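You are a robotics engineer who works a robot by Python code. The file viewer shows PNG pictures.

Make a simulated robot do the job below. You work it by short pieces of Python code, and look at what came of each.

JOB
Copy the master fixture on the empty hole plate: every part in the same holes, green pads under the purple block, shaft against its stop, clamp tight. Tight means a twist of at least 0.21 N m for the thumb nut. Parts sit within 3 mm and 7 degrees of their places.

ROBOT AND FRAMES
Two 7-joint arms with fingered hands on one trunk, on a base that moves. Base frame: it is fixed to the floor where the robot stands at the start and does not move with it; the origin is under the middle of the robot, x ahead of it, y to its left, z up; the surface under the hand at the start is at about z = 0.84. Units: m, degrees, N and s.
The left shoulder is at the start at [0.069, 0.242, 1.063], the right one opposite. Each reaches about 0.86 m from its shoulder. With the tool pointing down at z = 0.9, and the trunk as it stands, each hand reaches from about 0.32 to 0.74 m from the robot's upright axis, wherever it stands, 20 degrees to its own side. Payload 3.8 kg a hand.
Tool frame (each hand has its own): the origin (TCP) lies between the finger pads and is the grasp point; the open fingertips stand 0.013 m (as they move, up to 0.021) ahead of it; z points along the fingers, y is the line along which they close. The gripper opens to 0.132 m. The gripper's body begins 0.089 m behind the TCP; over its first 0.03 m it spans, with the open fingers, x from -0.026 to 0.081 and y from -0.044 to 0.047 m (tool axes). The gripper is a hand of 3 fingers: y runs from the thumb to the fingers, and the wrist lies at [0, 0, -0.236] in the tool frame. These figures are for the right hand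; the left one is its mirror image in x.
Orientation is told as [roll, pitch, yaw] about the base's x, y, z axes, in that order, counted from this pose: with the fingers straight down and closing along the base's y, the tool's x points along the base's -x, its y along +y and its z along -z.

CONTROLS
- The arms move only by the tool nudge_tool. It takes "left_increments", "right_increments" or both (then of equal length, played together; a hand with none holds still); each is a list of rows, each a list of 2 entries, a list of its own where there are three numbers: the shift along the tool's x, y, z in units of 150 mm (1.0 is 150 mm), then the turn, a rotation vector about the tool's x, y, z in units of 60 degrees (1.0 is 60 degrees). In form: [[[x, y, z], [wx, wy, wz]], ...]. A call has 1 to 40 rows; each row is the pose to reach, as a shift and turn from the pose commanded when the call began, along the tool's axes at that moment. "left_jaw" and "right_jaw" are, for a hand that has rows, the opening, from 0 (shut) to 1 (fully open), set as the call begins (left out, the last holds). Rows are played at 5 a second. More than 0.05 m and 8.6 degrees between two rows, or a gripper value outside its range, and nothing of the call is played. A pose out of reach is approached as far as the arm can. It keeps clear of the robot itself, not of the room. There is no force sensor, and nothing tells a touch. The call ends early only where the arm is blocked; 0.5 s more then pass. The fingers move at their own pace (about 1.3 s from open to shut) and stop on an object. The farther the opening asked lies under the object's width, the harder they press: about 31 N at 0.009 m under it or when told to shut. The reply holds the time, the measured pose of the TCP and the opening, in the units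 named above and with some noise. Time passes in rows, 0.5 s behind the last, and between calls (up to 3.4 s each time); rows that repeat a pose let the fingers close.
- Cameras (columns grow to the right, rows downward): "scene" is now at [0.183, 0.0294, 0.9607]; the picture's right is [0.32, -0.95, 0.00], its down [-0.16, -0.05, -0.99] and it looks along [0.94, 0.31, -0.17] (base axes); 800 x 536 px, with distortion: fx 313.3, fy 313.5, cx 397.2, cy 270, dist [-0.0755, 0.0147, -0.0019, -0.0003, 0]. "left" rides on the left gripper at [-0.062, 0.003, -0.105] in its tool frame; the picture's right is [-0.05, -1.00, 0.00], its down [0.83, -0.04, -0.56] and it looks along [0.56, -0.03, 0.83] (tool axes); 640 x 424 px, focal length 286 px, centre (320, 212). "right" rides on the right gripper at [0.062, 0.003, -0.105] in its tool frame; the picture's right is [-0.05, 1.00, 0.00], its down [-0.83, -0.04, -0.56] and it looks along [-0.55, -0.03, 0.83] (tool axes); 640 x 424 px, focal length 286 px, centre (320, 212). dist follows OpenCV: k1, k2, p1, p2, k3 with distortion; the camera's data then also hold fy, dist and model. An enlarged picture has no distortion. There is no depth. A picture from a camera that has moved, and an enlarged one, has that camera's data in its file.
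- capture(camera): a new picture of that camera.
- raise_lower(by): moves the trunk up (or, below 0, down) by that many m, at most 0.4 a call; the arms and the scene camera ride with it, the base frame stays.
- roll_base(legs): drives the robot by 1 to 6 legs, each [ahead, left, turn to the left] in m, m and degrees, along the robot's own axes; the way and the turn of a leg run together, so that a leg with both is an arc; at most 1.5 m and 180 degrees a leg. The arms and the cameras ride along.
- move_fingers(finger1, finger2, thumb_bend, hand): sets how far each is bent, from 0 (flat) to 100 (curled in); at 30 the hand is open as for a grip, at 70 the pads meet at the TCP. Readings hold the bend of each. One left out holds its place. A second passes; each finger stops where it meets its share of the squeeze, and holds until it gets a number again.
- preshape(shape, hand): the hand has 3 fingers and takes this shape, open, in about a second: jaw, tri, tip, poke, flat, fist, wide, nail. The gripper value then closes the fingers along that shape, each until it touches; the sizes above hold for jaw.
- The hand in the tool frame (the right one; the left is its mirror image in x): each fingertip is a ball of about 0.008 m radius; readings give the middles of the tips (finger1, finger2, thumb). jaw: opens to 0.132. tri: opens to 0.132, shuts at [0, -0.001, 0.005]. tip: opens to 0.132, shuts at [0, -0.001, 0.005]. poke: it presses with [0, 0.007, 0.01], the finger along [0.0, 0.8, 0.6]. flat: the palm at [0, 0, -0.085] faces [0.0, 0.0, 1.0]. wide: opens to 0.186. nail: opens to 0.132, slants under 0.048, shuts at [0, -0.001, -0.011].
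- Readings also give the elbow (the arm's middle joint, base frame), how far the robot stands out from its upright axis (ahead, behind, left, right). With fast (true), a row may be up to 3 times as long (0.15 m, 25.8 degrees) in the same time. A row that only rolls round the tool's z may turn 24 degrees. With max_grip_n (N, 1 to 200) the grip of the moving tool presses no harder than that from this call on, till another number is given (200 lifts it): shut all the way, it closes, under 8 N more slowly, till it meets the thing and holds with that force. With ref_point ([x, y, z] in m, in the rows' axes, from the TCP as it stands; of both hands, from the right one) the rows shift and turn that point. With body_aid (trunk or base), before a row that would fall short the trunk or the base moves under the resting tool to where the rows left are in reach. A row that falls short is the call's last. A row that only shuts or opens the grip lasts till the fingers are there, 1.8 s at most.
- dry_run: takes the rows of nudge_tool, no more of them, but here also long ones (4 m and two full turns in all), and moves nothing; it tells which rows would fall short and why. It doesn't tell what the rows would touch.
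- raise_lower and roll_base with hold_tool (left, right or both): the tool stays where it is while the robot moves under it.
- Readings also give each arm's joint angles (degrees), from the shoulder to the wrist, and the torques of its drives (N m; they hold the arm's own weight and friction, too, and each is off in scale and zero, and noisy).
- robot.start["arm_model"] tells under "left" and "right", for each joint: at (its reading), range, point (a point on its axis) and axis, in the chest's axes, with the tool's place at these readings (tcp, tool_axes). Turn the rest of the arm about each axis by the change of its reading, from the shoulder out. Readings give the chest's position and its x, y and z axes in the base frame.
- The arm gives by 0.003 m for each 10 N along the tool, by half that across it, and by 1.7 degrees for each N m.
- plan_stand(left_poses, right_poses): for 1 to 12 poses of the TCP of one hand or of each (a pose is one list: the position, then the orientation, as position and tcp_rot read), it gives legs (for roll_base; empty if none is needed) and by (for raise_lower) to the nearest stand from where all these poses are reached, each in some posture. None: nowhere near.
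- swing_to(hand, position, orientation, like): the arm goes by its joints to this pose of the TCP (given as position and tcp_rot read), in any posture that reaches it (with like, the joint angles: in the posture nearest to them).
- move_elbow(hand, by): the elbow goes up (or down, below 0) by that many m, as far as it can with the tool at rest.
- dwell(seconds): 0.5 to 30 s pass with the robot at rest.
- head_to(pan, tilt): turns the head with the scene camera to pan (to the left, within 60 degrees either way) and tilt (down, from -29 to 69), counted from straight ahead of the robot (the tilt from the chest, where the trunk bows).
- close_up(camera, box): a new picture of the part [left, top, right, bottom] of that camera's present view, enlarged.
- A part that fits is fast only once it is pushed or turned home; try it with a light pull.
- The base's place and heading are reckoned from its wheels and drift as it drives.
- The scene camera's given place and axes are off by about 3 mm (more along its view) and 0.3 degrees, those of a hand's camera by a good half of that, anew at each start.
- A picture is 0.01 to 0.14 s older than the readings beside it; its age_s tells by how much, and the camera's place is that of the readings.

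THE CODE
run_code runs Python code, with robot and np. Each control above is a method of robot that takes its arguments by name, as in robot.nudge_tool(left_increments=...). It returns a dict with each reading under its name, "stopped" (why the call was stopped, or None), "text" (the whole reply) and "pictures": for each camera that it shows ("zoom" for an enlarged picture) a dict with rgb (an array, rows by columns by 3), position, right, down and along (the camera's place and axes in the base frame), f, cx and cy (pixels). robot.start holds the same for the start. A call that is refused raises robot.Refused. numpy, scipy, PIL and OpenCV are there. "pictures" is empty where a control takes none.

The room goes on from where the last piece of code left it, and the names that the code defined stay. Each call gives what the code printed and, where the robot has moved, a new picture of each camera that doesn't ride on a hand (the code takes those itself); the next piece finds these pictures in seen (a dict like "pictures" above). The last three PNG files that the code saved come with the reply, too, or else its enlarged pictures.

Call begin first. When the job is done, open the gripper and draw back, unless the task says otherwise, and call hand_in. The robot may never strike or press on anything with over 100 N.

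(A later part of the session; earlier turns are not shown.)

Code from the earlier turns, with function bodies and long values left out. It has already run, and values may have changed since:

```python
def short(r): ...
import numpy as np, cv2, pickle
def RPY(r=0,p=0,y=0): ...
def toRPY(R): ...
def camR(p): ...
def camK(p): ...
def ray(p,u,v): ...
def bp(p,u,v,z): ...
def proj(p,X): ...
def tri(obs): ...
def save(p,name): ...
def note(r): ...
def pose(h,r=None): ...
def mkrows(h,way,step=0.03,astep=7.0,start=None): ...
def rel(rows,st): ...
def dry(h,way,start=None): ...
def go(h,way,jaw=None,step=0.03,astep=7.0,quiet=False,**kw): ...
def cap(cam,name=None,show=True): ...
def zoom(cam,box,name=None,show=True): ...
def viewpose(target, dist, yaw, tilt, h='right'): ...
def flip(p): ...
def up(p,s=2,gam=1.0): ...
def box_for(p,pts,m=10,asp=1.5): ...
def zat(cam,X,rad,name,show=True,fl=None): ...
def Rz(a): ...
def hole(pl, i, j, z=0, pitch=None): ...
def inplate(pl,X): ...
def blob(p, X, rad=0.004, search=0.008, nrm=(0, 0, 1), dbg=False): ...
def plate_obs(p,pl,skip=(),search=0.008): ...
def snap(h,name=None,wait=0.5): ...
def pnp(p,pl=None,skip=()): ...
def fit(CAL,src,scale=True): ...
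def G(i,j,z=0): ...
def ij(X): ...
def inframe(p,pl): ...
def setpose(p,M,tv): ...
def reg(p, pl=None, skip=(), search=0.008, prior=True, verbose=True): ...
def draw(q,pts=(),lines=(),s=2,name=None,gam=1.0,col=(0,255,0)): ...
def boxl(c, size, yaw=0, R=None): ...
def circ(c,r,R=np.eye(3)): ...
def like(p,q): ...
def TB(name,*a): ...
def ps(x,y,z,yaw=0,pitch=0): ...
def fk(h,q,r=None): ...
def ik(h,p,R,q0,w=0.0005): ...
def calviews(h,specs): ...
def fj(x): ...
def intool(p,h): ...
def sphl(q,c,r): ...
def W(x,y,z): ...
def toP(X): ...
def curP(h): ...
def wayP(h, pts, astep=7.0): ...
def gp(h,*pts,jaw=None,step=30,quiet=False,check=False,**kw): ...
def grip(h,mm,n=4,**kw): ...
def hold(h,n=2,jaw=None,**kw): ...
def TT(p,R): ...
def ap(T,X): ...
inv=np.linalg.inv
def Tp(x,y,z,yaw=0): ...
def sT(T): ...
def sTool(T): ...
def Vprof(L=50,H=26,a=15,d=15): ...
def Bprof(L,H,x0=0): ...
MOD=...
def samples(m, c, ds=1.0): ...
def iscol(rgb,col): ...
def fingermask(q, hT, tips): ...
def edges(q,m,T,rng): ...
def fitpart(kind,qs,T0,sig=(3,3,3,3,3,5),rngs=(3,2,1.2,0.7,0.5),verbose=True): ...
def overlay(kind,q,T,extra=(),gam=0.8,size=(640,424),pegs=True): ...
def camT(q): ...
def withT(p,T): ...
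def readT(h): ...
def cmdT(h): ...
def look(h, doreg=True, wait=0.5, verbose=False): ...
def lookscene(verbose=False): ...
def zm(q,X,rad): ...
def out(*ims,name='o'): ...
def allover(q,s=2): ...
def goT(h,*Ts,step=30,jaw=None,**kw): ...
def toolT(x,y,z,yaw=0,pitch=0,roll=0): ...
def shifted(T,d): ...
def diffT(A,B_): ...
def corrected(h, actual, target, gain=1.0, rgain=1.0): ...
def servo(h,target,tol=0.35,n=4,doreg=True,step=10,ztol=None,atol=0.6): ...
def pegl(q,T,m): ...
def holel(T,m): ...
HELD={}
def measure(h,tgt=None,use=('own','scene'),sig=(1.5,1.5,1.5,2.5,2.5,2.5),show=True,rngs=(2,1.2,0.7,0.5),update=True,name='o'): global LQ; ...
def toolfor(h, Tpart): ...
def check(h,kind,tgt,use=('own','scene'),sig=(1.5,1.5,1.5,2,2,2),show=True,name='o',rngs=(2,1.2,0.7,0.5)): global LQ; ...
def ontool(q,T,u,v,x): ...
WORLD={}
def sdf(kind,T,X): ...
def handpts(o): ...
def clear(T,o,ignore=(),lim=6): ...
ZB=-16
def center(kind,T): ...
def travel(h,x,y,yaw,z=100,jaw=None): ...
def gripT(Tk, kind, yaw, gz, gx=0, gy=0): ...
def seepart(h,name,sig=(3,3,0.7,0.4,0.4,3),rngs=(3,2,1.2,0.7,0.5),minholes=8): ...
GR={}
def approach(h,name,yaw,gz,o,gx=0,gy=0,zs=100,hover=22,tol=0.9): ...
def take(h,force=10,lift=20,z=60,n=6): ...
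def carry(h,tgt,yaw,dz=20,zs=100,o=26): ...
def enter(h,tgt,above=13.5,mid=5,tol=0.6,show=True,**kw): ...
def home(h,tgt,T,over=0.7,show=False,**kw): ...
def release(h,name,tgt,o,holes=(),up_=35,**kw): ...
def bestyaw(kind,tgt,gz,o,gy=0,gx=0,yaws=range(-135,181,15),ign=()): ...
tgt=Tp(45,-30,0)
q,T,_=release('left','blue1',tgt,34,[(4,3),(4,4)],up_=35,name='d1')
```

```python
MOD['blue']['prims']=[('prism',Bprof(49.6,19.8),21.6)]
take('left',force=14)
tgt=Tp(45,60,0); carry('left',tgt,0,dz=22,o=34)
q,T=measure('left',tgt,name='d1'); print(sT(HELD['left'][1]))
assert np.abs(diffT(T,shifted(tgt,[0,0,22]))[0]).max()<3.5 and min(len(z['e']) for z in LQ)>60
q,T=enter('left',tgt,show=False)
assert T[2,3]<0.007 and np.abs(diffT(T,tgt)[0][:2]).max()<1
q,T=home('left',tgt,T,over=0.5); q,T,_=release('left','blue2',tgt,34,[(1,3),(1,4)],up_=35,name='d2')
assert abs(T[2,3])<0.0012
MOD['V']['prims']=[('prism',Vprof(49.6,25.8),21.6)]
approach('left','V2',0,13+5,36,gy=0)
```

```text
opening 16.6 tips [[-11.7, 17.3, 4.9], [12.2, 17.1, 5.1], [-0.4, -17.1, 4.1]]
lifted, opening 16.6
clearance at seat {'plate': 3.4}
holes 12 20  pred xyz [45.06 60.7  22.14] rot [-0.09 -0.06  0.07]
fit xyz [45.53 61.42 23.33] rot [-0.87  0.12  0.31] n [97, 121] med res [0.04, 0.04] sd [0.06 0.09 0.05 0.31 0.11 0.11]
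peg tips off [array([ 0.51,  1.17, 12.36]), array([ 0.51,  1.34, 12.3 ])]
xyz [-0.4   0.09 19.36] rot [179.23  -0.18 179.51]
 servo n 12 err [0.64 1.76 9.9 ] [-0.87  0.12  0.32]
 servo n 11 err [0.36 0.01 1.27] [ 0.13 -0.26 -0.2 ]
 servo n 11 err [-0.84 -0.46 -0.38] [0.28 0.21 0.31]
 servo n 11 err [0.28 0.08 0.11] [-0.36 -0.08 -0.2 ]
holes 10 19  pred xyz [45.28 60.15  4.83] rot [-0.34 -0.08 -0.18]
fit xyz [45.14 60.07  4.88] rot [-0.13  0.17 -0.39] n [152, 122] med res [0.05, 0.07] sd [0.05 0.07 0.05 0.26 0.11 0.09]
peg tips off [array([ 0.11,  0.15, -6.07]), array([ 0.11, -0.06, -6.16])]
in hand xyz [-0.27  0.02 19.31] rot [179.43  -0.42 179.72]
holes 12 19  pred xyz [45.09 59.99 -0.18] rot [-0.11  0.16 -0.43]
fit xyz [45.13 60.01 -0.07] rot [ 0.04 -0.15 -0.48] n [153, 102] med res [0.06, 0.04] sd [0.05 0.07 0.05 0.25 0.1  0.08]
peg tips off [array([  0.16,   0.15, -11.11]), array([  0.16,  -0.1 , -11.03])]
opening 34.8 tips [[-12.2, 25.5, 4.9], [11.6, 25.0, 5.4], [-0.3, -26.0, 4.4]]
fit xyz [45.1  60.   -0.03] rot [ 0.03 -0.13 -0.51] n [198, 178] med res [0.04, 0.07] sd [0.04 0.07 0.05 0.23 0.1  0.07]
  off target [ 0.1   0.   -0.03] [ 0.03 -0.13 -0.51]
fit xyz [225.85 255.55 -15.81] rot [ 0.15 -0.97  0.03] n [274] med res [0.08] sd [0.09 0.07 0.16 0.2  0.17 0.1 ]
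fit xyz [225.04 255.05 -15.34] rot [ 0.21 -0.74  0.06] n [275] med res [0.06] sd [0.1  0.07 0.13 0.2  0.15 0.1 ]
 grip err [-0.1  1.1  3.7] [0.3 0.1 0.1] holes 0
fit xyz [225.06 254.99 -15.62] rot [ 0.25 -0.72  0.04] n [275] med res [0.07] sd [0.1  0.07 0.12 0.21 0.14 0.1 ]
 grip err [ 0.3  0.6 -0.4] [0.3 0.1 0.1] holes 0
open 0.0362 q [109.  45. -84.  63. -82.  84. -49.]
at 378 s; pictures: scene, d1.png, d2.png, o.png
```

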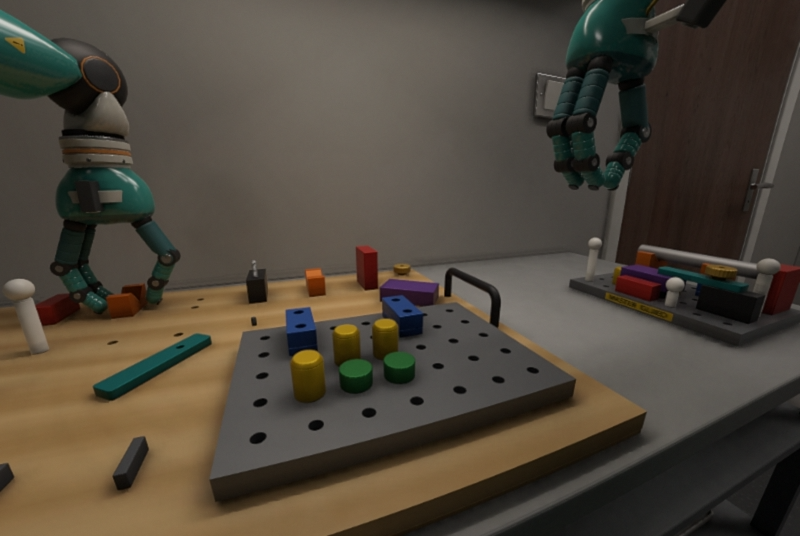

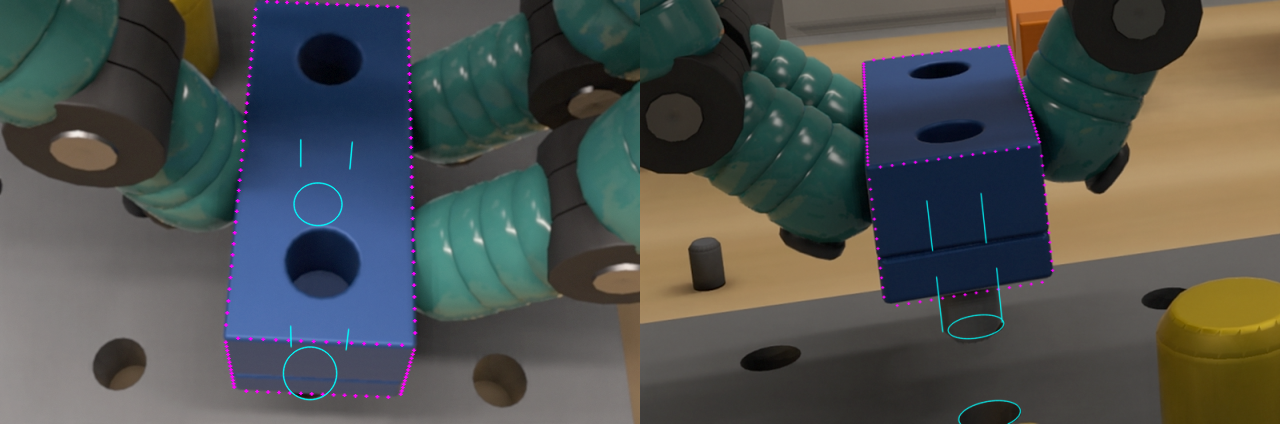

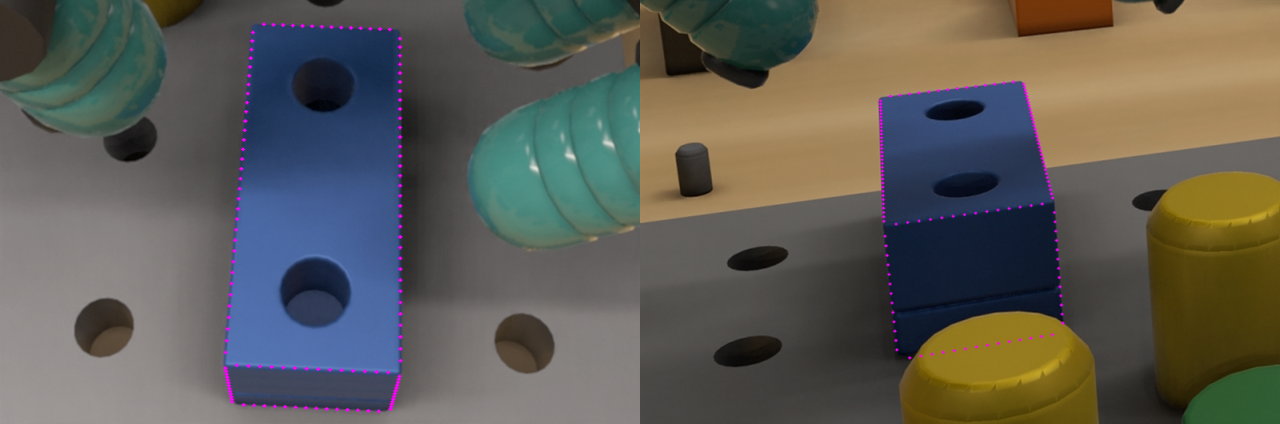

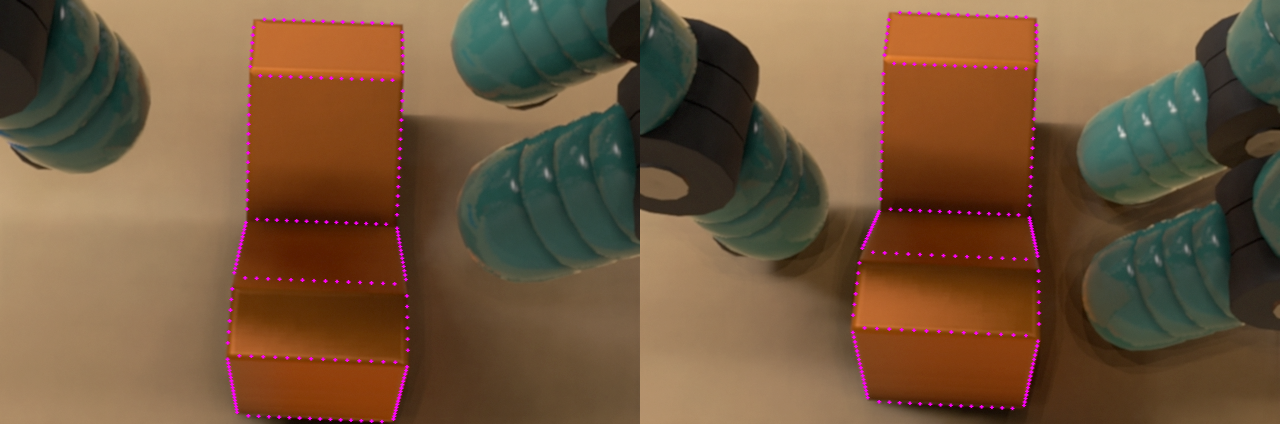

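```python
MOD['V']['prims']=[('prism',Vprof(49.6,25.8,16,16),21.6)]
goT('left',shifted(cmdT('left'),[0,0,-0.8]),step=2)
q,z1,T=seepart('left','V2'); GR['left']=('V2','V',inv(q['toolT'])@T)
take('left',force=12)
tgt=TT(np.array([45.1,60,20])/1000,Rz(-0.3)); carry('left',tgt,0,dz=22,o=34)
q,T=measure('left',tgt); print(sT(HELD['left'][1]))
```

```text
fit xyz [225.13 255.05 -15.36] rot [ 0.24 -0.66  0.07] n [296] med res [0.09] sd [0.09 0.07 0.15 0.2  0.15 0.1 ]
opening 18.4 tips [[-12.0, 15.3, 5.0], [12.1, 16.4, 4.7], [0.7, -17.9, 3.4]]
lifted, opening 17.8
clearance at seat {}
holes 16 20  pred xyz [44.39 59.84 42.15] rot [-0.25 -0.69 -0.41]
fit xyz [44.01 59.26 40.69] rot [ 2.24 -0.18  0.29] n [208, 269] med res [0.11, 0.11] sd [0.06 0.03 0.04 0.14 0.09 0.08]
peg tips off [array([-1.05, -0.46,  9.65]), array([-1.05, -0.15,  9.75])]
xyz [ 0.55 -1.27 18.93] rot [-177.58    0.26  179.4 ]
at 388 s; pictures: scene, o.png
```

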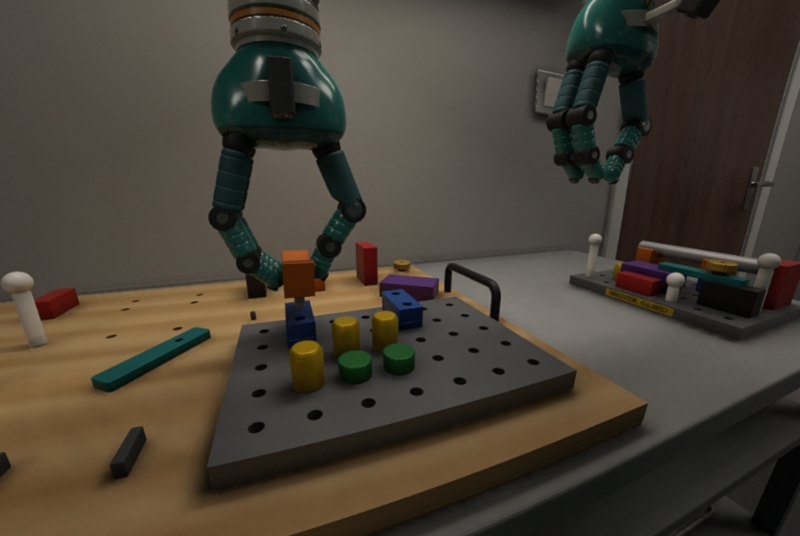

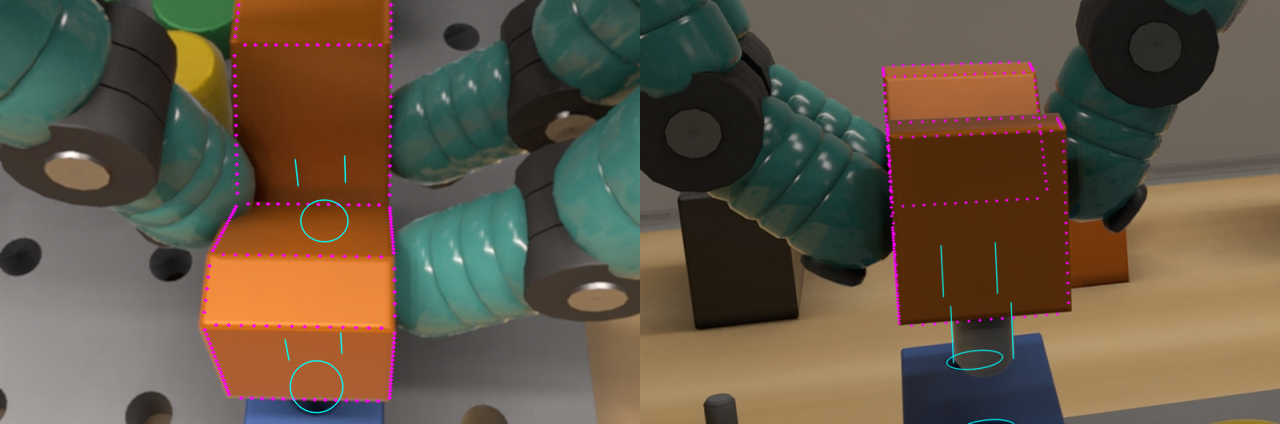

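```python
q,T=enter('left',tgt,show=False)
assert T[2,3]<0.027 and np.abs(diffT(T,tgt)[0][:2]).max()<1
q,T=home('left',tgt,T,over=0.5); q,T,_=release('left','V2',tgt,36,[],up_=40)
```

```text
servo n 16 err [-1.29 -1.5   7.2 ] [ 2.25 -0.17  0.57]
 servo n 14 err [ 0.64  0.46 -0.57] [0.37 0.06 0.14]
 servo n 14 err [ 0.29 -0.57  0.32] [-0.25 -0.26  0.14]
holes 11 20  pred xyz [45.54 60.25 25.66] rot [-0.22 -0.31 -0.16]
fit xyz [45.56 60.11 25.71] rot [-0.39 -0.34  0.18] n [205, 193] med res [0.1, 0.15] sd [0.06 0.07 0.04 0.21 0.1  0.09]
peg tips off [array([ 0.52, -0.1 , -5.38]), array([ 0.52,  0.16, -5.2 ])]
in hand xyz [ 0.53 -1.42 18.89] rot [-177.75    0.3   179.06]
holes 11 20  pred xyz [45.71 60.05 19.81] rot [-0.41 -0.34  0.17]
fit xyz [45.78 60.09 19.95] rot [-0.27 -0.66  0.18] n [206, 187] med res [0.1, 0.12] sd [0.06 0.06 0.04 0.2  0.1  0.08]
peg tips off [array([  0.8 ,  -0.09, -11.23]), array([  0.8 ,   0.16, -10.88])]
opening 35.3 tips [[-12.1, 25.6, 4.9], [11.8, 26.0, 5.5], [0.5, -26.7, 4.2]]
fit xyz [45.52 60.07 20.1 ] rot [-0.02 -0.26  0.09] n [293, 211] med res [0.14, 0.17] sd [0.06 0.06 0.04 0.19 0.11 0.08]
  off target [0.42 0.07 0.1 ] [-0.02 -0.26  0.39]
at 398 s; pictures: scene, o.png
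```

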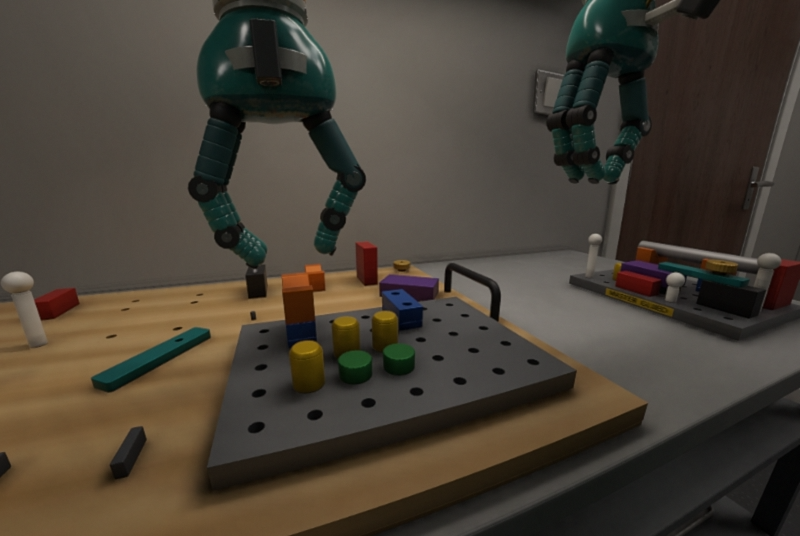

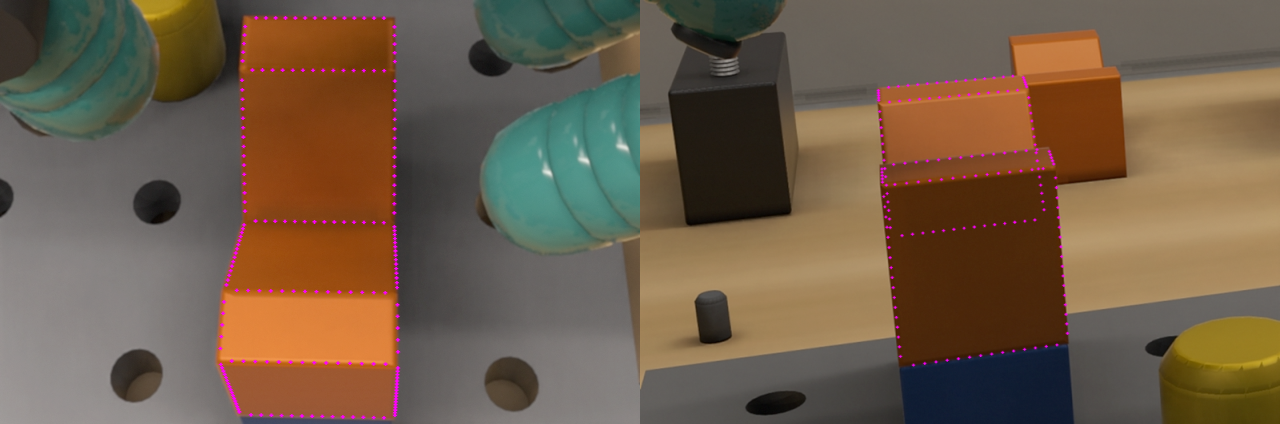

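```python
travel('left',60,300,0,130)
for n,gz in (('V1',17.5),('blk',28),('rt',50)): print(n,clear(gripT(WORLD[n][1],WORLD[n][0],0,gz),38,[n,'board'],lim=12))
approach('right','V1',0,17.5,34,gy=0)
```

```text
V1 {'rt': 3.0, 'blk': 11.7}
blk {}
rt {}
fit xyz [225.09  30.19 -14.57] rot [-0.15  0.44 -0.03] n [296] med res [0.1] sd [0.09 0.08 0.16 0.24 0.15 0.13]
fit xyz [226.01  29.93 -14.59] rot [-0.17  0.42 -0.1 ] n [294] med res [0.1] sd [0.09 0.08 0.14 0.23 0.14 0.12]
 grip err [0.9 0.9 4.5] [0.3 0.2 0.1] holes 0
fit xyz [224.37  30.06 -14.42] rot [-0.01  0.34  0.01] n [296] med res [0.09] sd [0.09 0.08 0.14 0.23 0.14 0.12]
 grip err [-0.  -1.2  0.6] [ 0.3  0.2 -0. ] holes 0
fit xyz [225.48  31.23 -14.87] rot [-0.03  0.4  -0.01] n [296] med res [0.1] sd [0.09 0.08 0.13 0.23 0.14 0.12]
 grip err [ 0.5 -0.3 -0.6] [ 0.3  0.2 -0. ] holes 0
open 0.0349 q [105.  33. -68.  56.  85. -92. -45.]
at 410 s; pictures: scene, o.png
```

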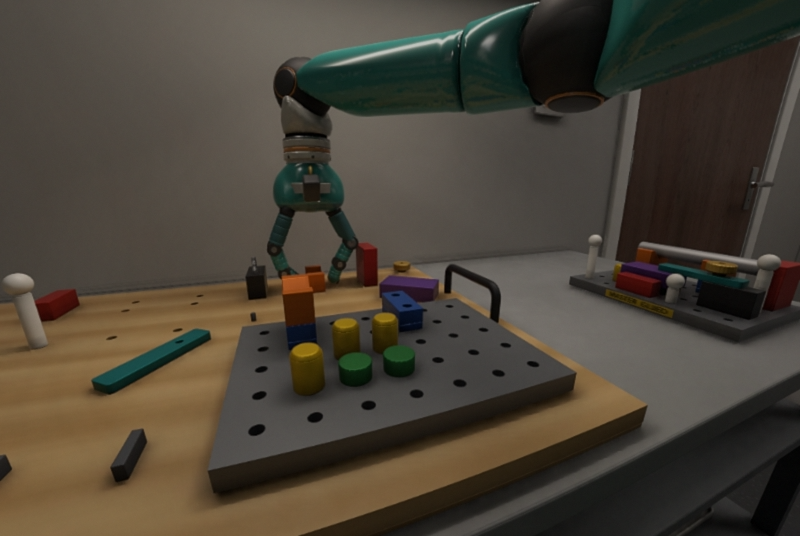

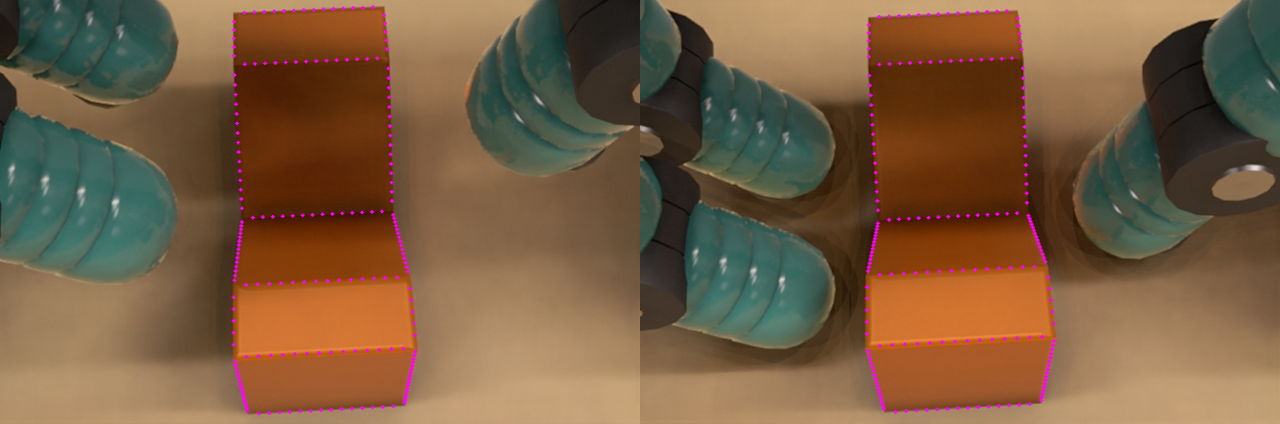

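```python
MOD['V']['prims']=[('prism',Vprof(49.9,25.9,16,16),21.9)]
q,z1,T=seepart('right','V1'); GR['right']=('V1','V',inv(q['toolT'])@T)
take('right',force=12)
tgt=TT(np.array([45,-30.1,20])/1000,Rz(-0.3)); carry('right',tgt,0,dz=22,o=34)
q,T=measure('right',tgt); print(sT(HELD['right'][1]))
```

```text
fit xyz [225.87  31.18 -15.57] rot [-0.15  0.22 -0.07] n [295] med res [0.03] sd [0.08 0.06 0.11 0.18 0.15 0.08]
opening 18.9 tips [[11.3, 17.1, 4.7], [-12.1, 17.4, 4.8], [-0.3, -17.1, 3.8]]
lifted, opening 18.7
clearance at seat {}
holes 9 21  pred xyz [ 43.53 -29.69  41.33] rot [-0.63 -0.   -0.03]
fit xyz [ 43.87 -29.27  41.06] rot [ 0.85 -0.73  0.71] n [142, 216] med res [0.05, 0.1] sd [0.06 0.09 0.04 0.23 0.09 0.11]
peg tips off [array([-0.99,  0.73,  9.87]), array([-1.  ,  1.26, 10.26])]
xyz [-0.34  0.61 17.85] rot [-178.97    0.71  179.32]
at 419 s; pictures: scene, o.png
```

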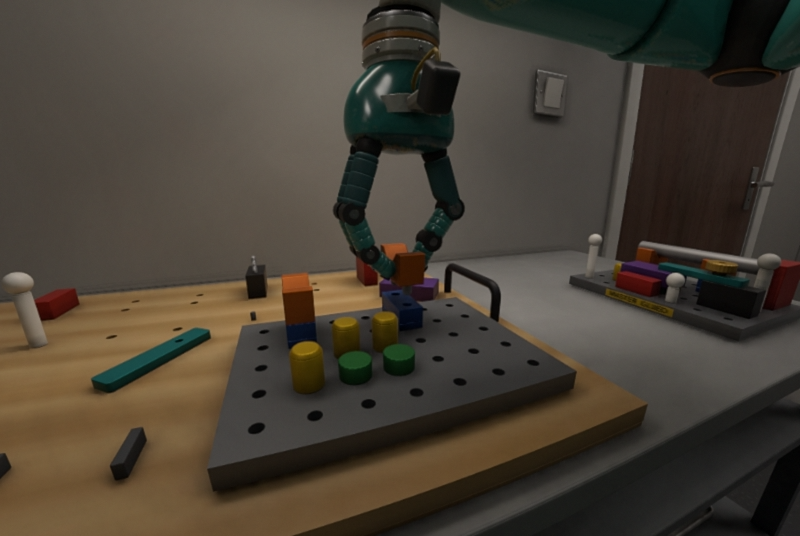

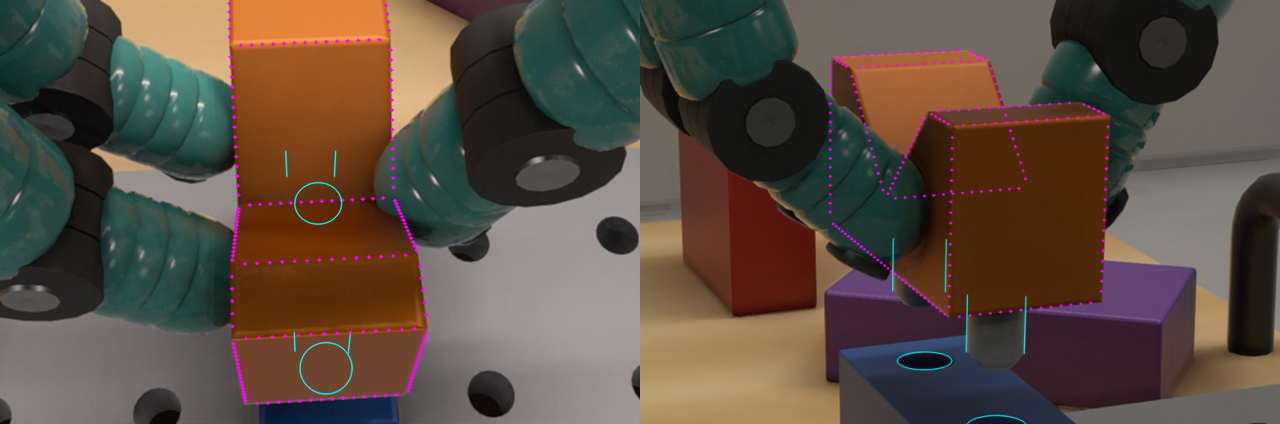

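```python
q,T=enter('right',tgt,show=False)
assert T[2,3]<0.027 and np.abs(diffT(T,tgt)[0][:2]).max()<1.1
q,T=home('right',tgt,T,over=0.5); q,T,_=release('right','V1',tgt,36,[],up_=40,name='d1')
assert abs(T[2,3]-0.02)<0.0012
MOD['rt']['prims']=[('prism',Bprof(49.6,54.8),19.6)]
approach('right','rt',0,50,34,gy=0,zs=110)
```

```text
servo n 10 err [-1.26  0.51  7.68] [ 0.86 -0.73  1.01]
 servo n 10 err [ 0.15 -0.22  0.22] [0.26 0.09 0.2 ]
holes 10 20  pred xyz [ 44.83 -30.03  24.56] rot [ 0.27  0.1  -0.1 ]
fit xyz [ 45.03 -30.    24.32] rot [ 0.81 -0.27 -0.1 ] n [142, 224] med res [0.05, 0.14] sd [0.07 0.1  0.05 0.26 0.1  0.11]
peg tips off [array([ 0.08,  0.21, -6.75]), array([ 0.08,  0.31, -6.61])]
in hand xyz [-0.54  0.66 18.09] rot [-178.42    1.08  179.33]
holes 9 20  pred xyz [ 45.19 -29.61  20.18] rot [ 0.81 -0.34 -0.1 ]
fit xyz [ 45.15 -29.69  20.12] rot [ 0.63 -0.12 -0.06] n [138, 229] med res [0.05, 0.13] sd [0.07 0.09 0.05 0.23 0.1  0.1 ]
peg tips off [array([  0.17,   0.46, -10.91]), array([  0.17,   0.59, -10.85])]
opening 34.9 tips [[12.1, 26.4, 5.3], [-12.5, 25.4, 4.7], [-0.2, -27.2, 4.1]]
fit xyz [ 45.11 -29.6   19.97] rot [-0.36 -0.16 -0.27] n [226, 315] med res [0.07, 0.14] sd [0.06 0.06 0.04 0.18 0.1  0.08]
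  off target [ 0.11  0.5  -0.03] [-0.36 -0.16  0.02]
fit xyz [225.21 -45.27 -15.84] rot [-0.02  0.53  0.08] n [142] med res [0.05] sd [0.3  0.36 0.23 0.38 0.25 0.11]
fit xyz [224.   -44.27 -16.14] rot [0.   0.58 0.04] n [152] med res [0.04] sd [0.28 0.34 0.19 0.36 0.22 0.1 ]
 grip err [0.2 0.5 4.3] [-0.1 -0.1  0.2] holes 0
fit xyz [225.63 -44.55 -15.56] rot [0.02 0.11 0.08] n [138] med res [0.04] sd [0.39 0.35 0.21 0.38 0.34 0.1 ]
 grip err [-0.4  0.2  0.7] [-0.1 -0.1  0.2] holes 0
open 0.0332 q [104.  43. -65.  63.  86. -96. -48.]
at 436 s; pictures: scene, d1.png, o.png
```

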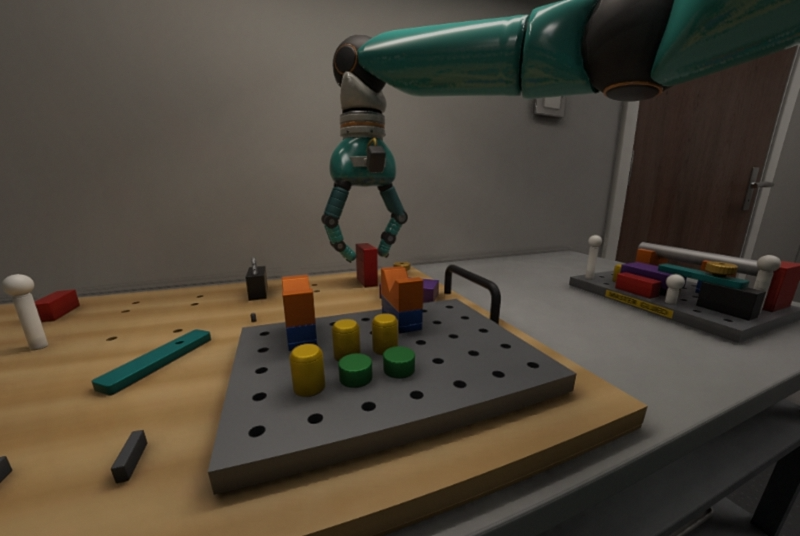

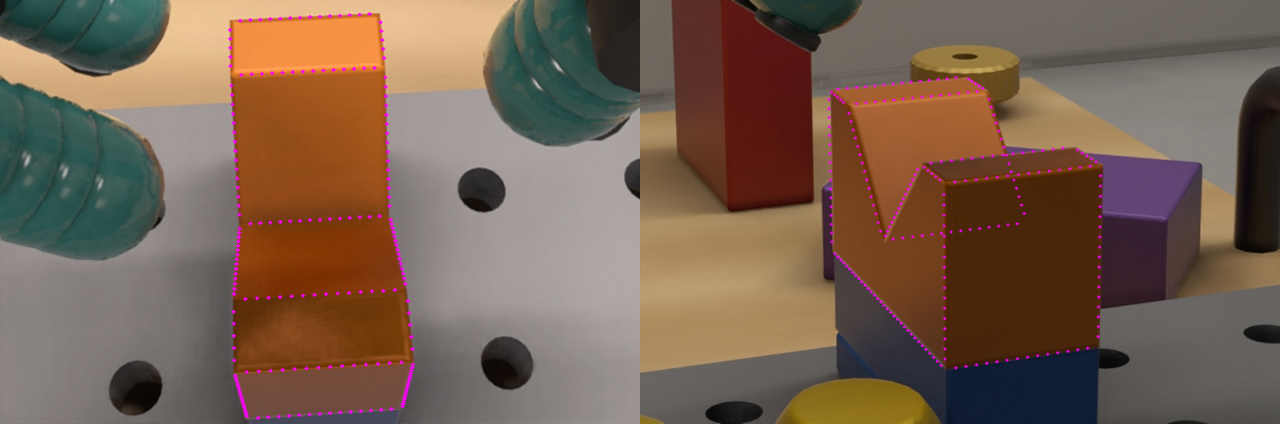

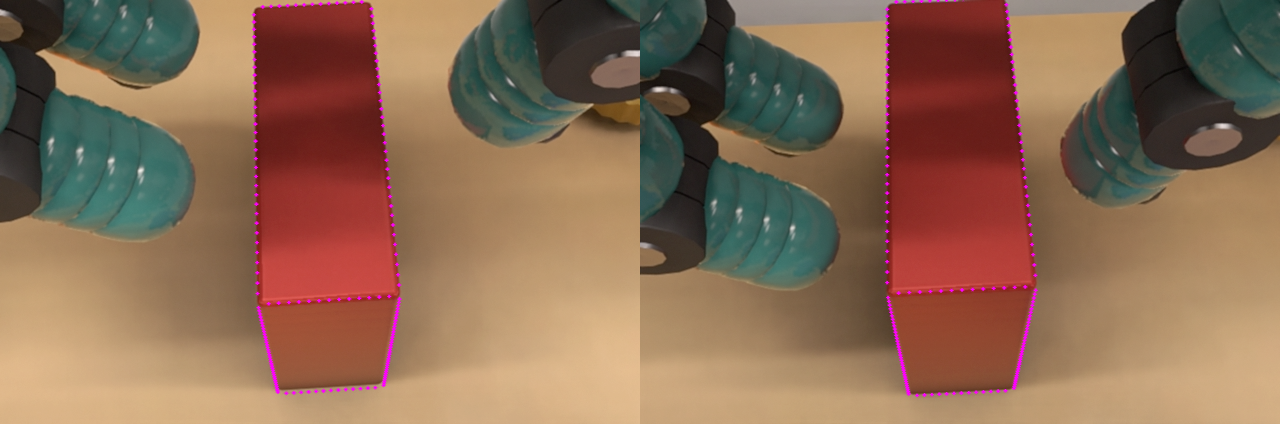

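```python
take('right',force=15,z=80)
tgt=Tp(45,-90,0); carry('right',tgt,0,dz=22,o=32,zs=125)
q,T=measure('right',tgt,sig=(2.5,2.5,2,3,3,3),rngs=(3,2,1.2,0.7,0.5)); print(sT(HELD['right'][1]))
```

```text
opening 16.6 tips [[12.5, 16.9, 4.5], [-11.3, 16.4, 4.8], [0.4, -14.9, 4.2]]
lifted, opening 16.2
clearance at seat {}
holes 6 21  pred xyz [ 44.49 -89.97  22.87] rot [-0.27 -0.14 -0.04]
fit xyz [ 44.65 -90.09  22.94] rot [-1.61  0.08 -0.6 ] n [214, 280] med res [0.16, 0.12] sd [0.06 0.06 0.05 0.08 0.09 0.07]
peg tips off [array([-0.37, -0.24, 11.97]), array([-0.37, -0.55, 11.93])]
xyz [-0.49 -0.26 50.6 ] rot [ 178.76   -0.32 -179.25]
at 444 s; pictures: scene, o.png
```

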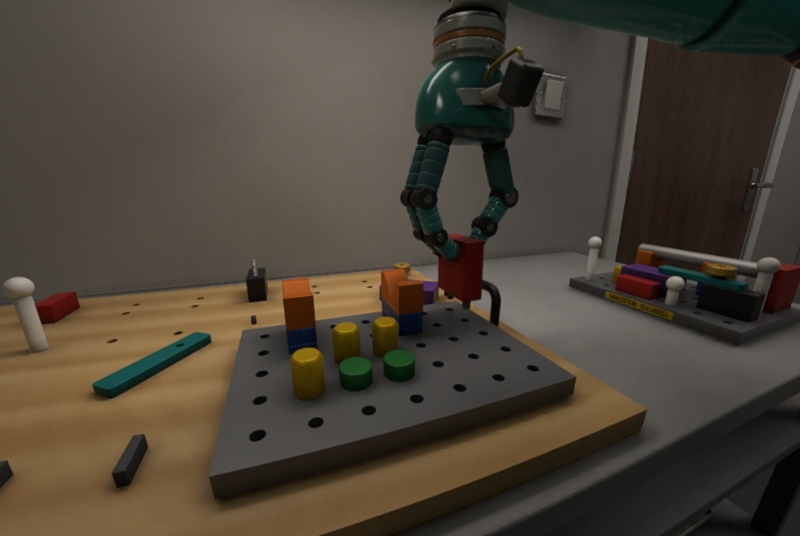

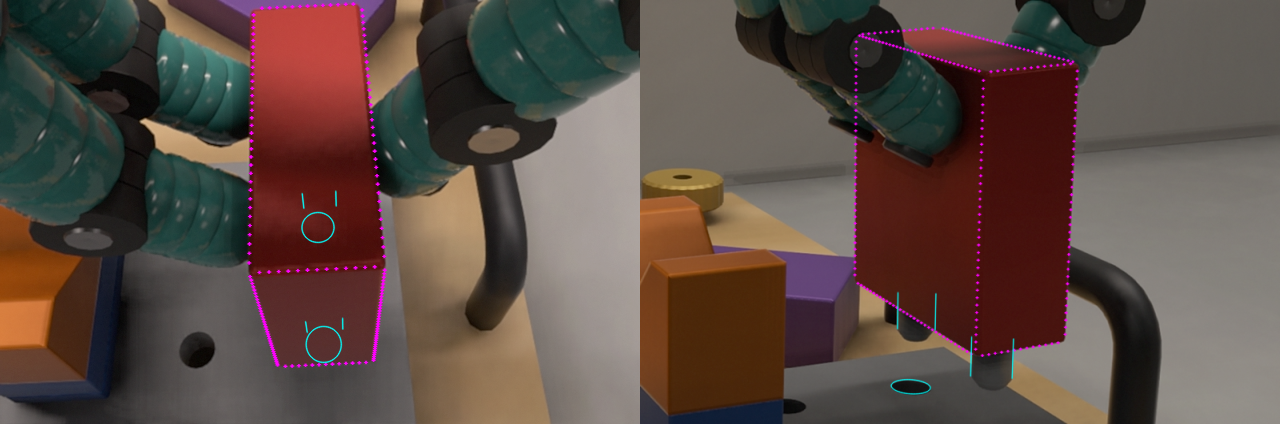

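```python
q,T=enter('right',tgt,show=False)
assert T[2,3]<0.007 and np.abs(diffT(T,tgt)[0][:2]).max()<1.1
q,T=home('right',tgt,T,over=0.5); q,T,_=release('right','rt',tgt,32,[(6,3),(6,4)],up_=35,name='d1')
assert abs(T[2,3])<0.0012
MOD['blk']['prims']=[('prism',Bprof(49.6,31.8),21.6)]
WORLD.pop('stud')
approach('right','blk',0,29,34,gy=0,zs=110,hover=35)
```

```text
servo n 6 err [-0.27  1.23  9.53] [-1.58  0.04 -0.62]
 servo n 6 err [ 0.43 -0.75 -1.24] [ 0.09  0.21 -0.1 ]
 servo n 6 err [-0.56 -0.31 -0.58] [ 0.03  0.13 -0.08]
holes 6 19  pred xyz [ 44.4  -89.52   5.  ] rot [-0.02  0.1  -0.1 ]
fit xyz [ 44.71 -90.     5.04] rot [-0.68 -0.3   0.03] n [222, 264] med res [0.06, 0.14] sd [0.06 0.05 0.05 0.07 0.08 0.08]
peg tips off [array([-0.24, -0.14, -6.04]), array([-0.24, -0.13, -5.88])]
in hand xyz [-0.79 -0.75 50.55] rot [ 178.1     0.07 -179.38]
holes 5 19  pred xyz [ 44.51 -90.14   0.41] rot [-0.63 -0.25  0.03]
fit xyz [ 44.76 -90.     0.55] rot [-0.47 -0.58  0.12] n [224, 268] med res [0.06, 0.12] sd [0.06 0.06 0.05 0.07 0.08 0.09]
peg tips off [array([ -0.13,  -0.12, -10.6 ]), array([ -0.13,  -0.05, -10.29])]
opening 31.8 tips [[12.2, 23.9, 6.2], [-12.0, 24.1, 4.7], [0.4, -24.7, 4.0]]
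fit xyz [ 44.88 -90.22   0.02] rot [-0.57  0.4  -0.13] n [192, 348] med res [0.13, 0.11] sd [0.08 0.07 0.03 0.08 0.09 0.08]
  off target [-0.12 -0.22  0.02] [-0.57  0.4  -0.13]
fit xyz [224.28 104.97 -15.53] rot [-0.34 -0.18  0.13] n [146] med res [0.04] sd [0.25 0.15 0.28 0.28 0.37 0.12]
fit xyz [224.23 105.95 -16.65] rot [-0.41 -0.15  0.06] n [142] med res [0.04] sd [0.25 0.13 0.22 0.25 0.35 0.1 ]
 grip err [0.8 0.6 2.2] [-0.1 -0.1 -0.2] holes 0
fit xyz [224.26 104.99 -16.47] rot [-0.31 -0.11  0.07] n [136] med res [0.04] sd [0.26 0.15 0.22 0.28 0.35 0.11]
 grip err [ 0.4 -0.4  0.3] [-0.1 -0.1 -0.2] holes 0
open 0.0331 q [111.  20. -70.  42.  86. -92. -44.]
at 463 s; pictures: scene, d1.png, o.png
```

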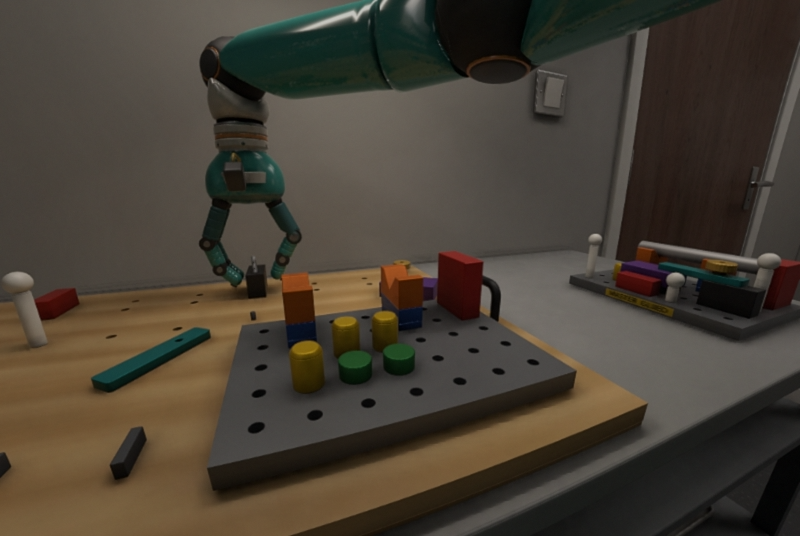

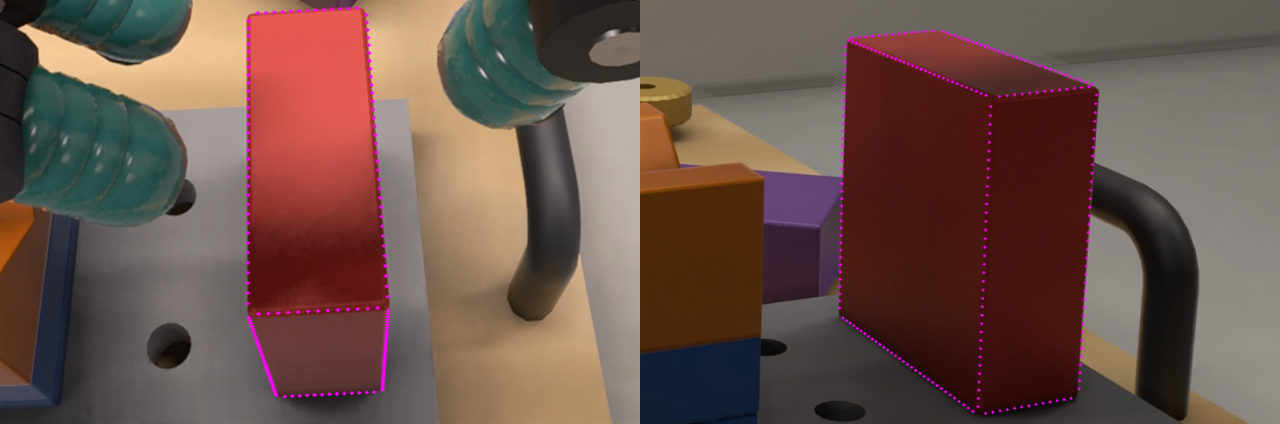

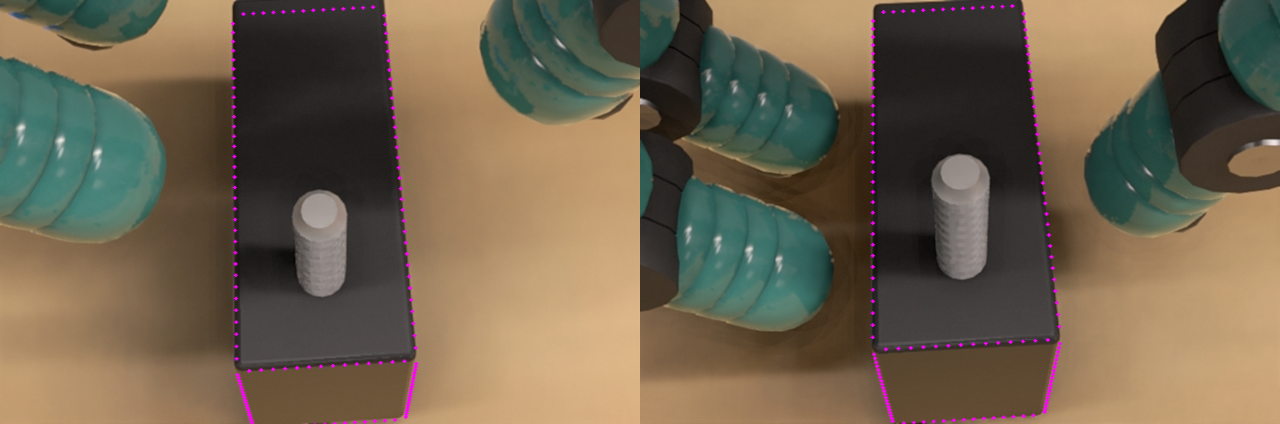

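```python
for L,Wd in ((49.6,21.6),(51.6,21.6),(51.6,21.8)):
    MOD['blk']['prims']=[('prism',Bprof(L,31.8),Wd)]
    q=look('right',doreg=False,wait=0); Tk=Tp(225,105,ZB); z1=zm(q,ap(Tk,[0,0,.022]),0.042); T=fitpart('blk',[z1],Tk,sig=(2,2,.5,.4,.4,1))
    print(' stud top',ontool(z1,T,0,0,0)*0, proj(z1,ap(T,[[-.015,0,.032],[-.015,0,.053]])).round(1).tolist())
    if L>50: out(overlay('blk',z1,T,[ap(T,circ([-.015,0,.032],.003)),ap(T,circ([-.015,0,.053],.002))],pegs=False,size=(960,636)))
tgt=Tp(-30,-75,0,-90)
for yaw in (0,180):
  for gx in (0,-6,-10):
    for gz in (29,33):
        print(yaw,gx,gz,[clear(gripT(tgt,'blk',yaw,gz,gx),o,['plate'],lim=12) for o in (18,28)])
```

```text
fit xyz [224.32 105.13 -16.66] rot [-0.   -0.02  0.08] n [123] med res [0.05] sd [0.28 0.21 0.24 0.39 0.37 0.11]
 stud top [0. 0. 0.] [[322.5, 264.9], [321.6, 205.8]]
fit xyz [225.   105.13 -16.86] rot [0.01 0.51 0.06] n [146] med res [0.03] sd [0.21 0.2  0.2  0.36 0.22 0.11]
 stud top [0. 0. 0.] [[322.2, 259.8], [321.2, 199.0]]
fit xyz [225.46 105.14 -17.38] rot [0.03 0.14 0.06] n [147] med res [0.05] sd [0.22 0.2  0.21 0.36 0.23 0.11]
 stud top [0. 0. 0.] [[322.2, 259.9], [321.3, 200.4]]
0 0 29 [{'rt': 0.9}, {'rt': -2.4}]
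0 0 33 [{'rt': 2.3}, {'rt': -1.1}]
0 -6 29 [{'V1': 11.2, 'rt': 0.9}, {'V1': 9.2, 'rt': -2.4}]
0 -6 33 [{'rt': 2.3}, {'V1': 9.9, 'rt': -1.1}]
0 -10 29 [{'V1': 8.4, 'rt': 1.4}, {'V1': 5.9, 'rt': -1.7}]
0 -10 33 [{'V1': 9.5, 'rt': 2.7}, {'V1': 6.8, 'rt': -0.5}]
180 0 29 [{'rt': 2.5}, {'rt': 0.3}]
180 0 33 [{'rt': 4.7}, {'rt': 2.3}]
180 -6 29 [{'rt': 5.9}, {'rt': 4.2}]
180 -6 33 [{'rt': 7.6}, {'rt': 5.7}]
180 -10 29 [{'rt': 8.8}, {'rt': 7.4}]
180 -10 33 [{'rt': 10.3}, {'rt': 8.7}]
at 463 s; pictures: o.png
```

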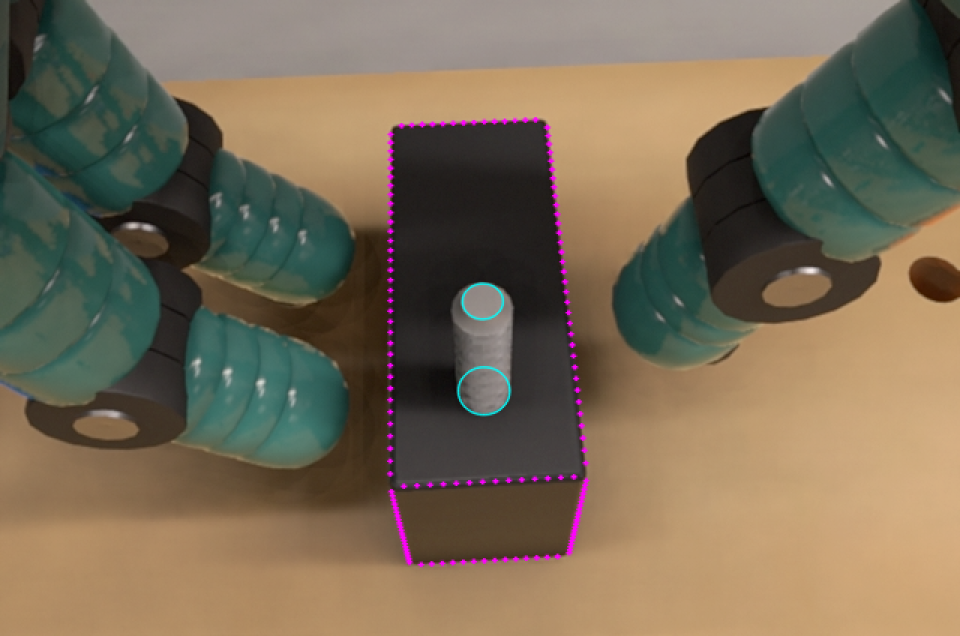

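```python
MOD['blk']['prims']=[('prism',Bprof(51.6,31.8),21.6)]
WORLD['blk']=('blk',Tp(225,105,ZB))
c=curP('right'); gp('right',(c[0],c[1],85,0),step=10,quiet=True)
try:
    gp('right',(215,100,90,-180),check=True)
    approach('right','blk',-180,31,34,gx=-6,zs=90,hover=35)
except RuntimeError as e: print(e)
```

```text
right cmd [ 215.  100.   90. -180.    0.    0.] read [214.   99.6  91.4] [  0.1   0.  180. ] open 33.1 q [ 116   24  -65   46   86 -100  138]
fit xyz [225.11 105.1  -15.73] rot [-0.31  0.25 -0.02] n [177] med res [0.03] sd [0.17 0.13 0.21 0.24 0.25 0.1 ]
fit xyz [225.19 104.26 -16.16] rot [-0.4   0.21  0.09] n [176] med res [0.02] sd [0.17 0.12 0.18 0.23 0.22 0.1 ]
 grip err [-0.2  0.6  3.9] [-0.2 -0.1  0.1] holes 0
fit xyz [224.73 104.89 -15.8 ] rot [-0.35  0.26  0.03] n [174] med res [0.03] sd [0.18 0.13 0.18 0.24 0.23 0.1 ]
 grip err [ 0.3 -1.  -0.1] [-0.1 -0.1  0. ] holes 0
fit xyz [224.8  104.5  -16.09] rot [-0.34  0.17  0.08] n [175] med res [0.03] sd [0.17 0.13 0.17 0.24 0.22 0.1 ]
 grip err [-0.5  0.4 -0.2] [-0.1 -0.1  0.1] holes 0
open 0.0331 q [110.  21. -68.  46.  85. -93. 137.]
at 478 s; pictures: scene, o.png
```

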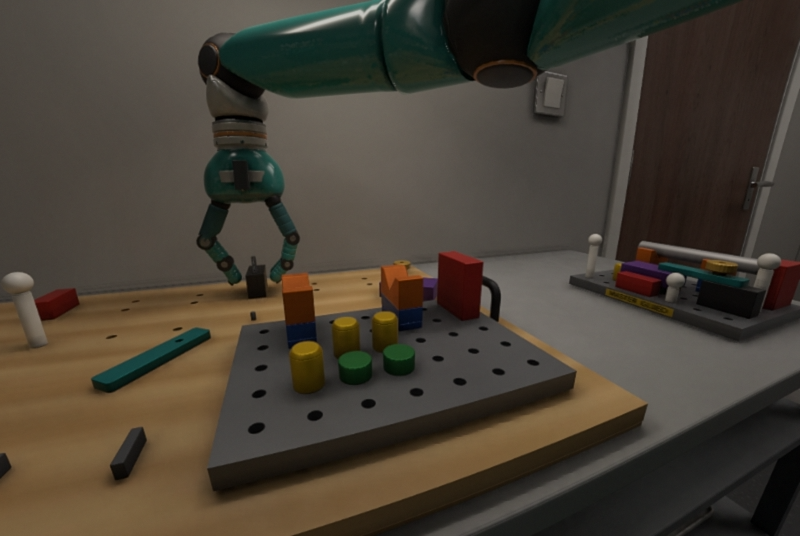

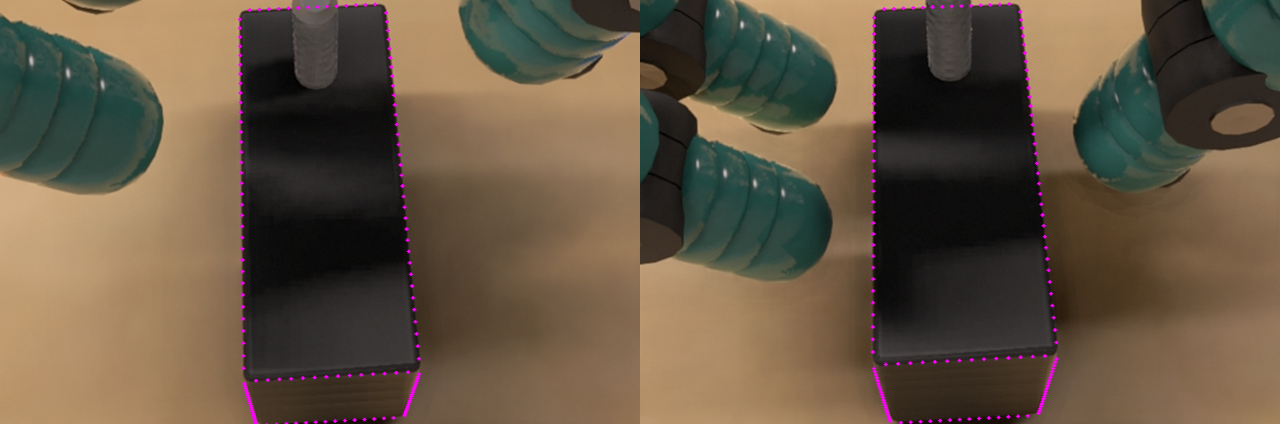

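```python
take('right',force=15,z=115)
gp('right',(130,20,115,-20),check=True,quiet=True)
carry('right',tgt,90,dz=22,o=30,zs=115)
q,T=measure('right',tgt,sig=(2,2,2,3,3,3),rngs=(3,2,1.2,0.7,0.5)); print(sT(HELD['right'][1]))
```

```text
opening 18.9 tips [[12.1, 17.1, 5.0], [-11.4, 16.6, 6.1], [-0.4, -16.2, 4.9]]
lifted, opening 18.8
clearance at seat {'rt': 4.6}
holes 8 16  pred xyz [-30.44 -75.49  21.42] rot [ -0.08   0.19 -90.01]
fit xyz [-30.71 -74.92  22.1 ] rot [ -0.36   1.48 -89.74] n [153, 152] med res [0.04, 0.17] sd [0.08 0.06 0.05 0.16 0.11 0.11]
peg tips off [array([-0.85,  0.36, 11.49]), array([-0.72,  0.37, 10.71])]
xyz [ 5.85  0.65 30.14] rot [179.81  -1.4   -0.18]
at 494 s; pictures: scene, o.png
```

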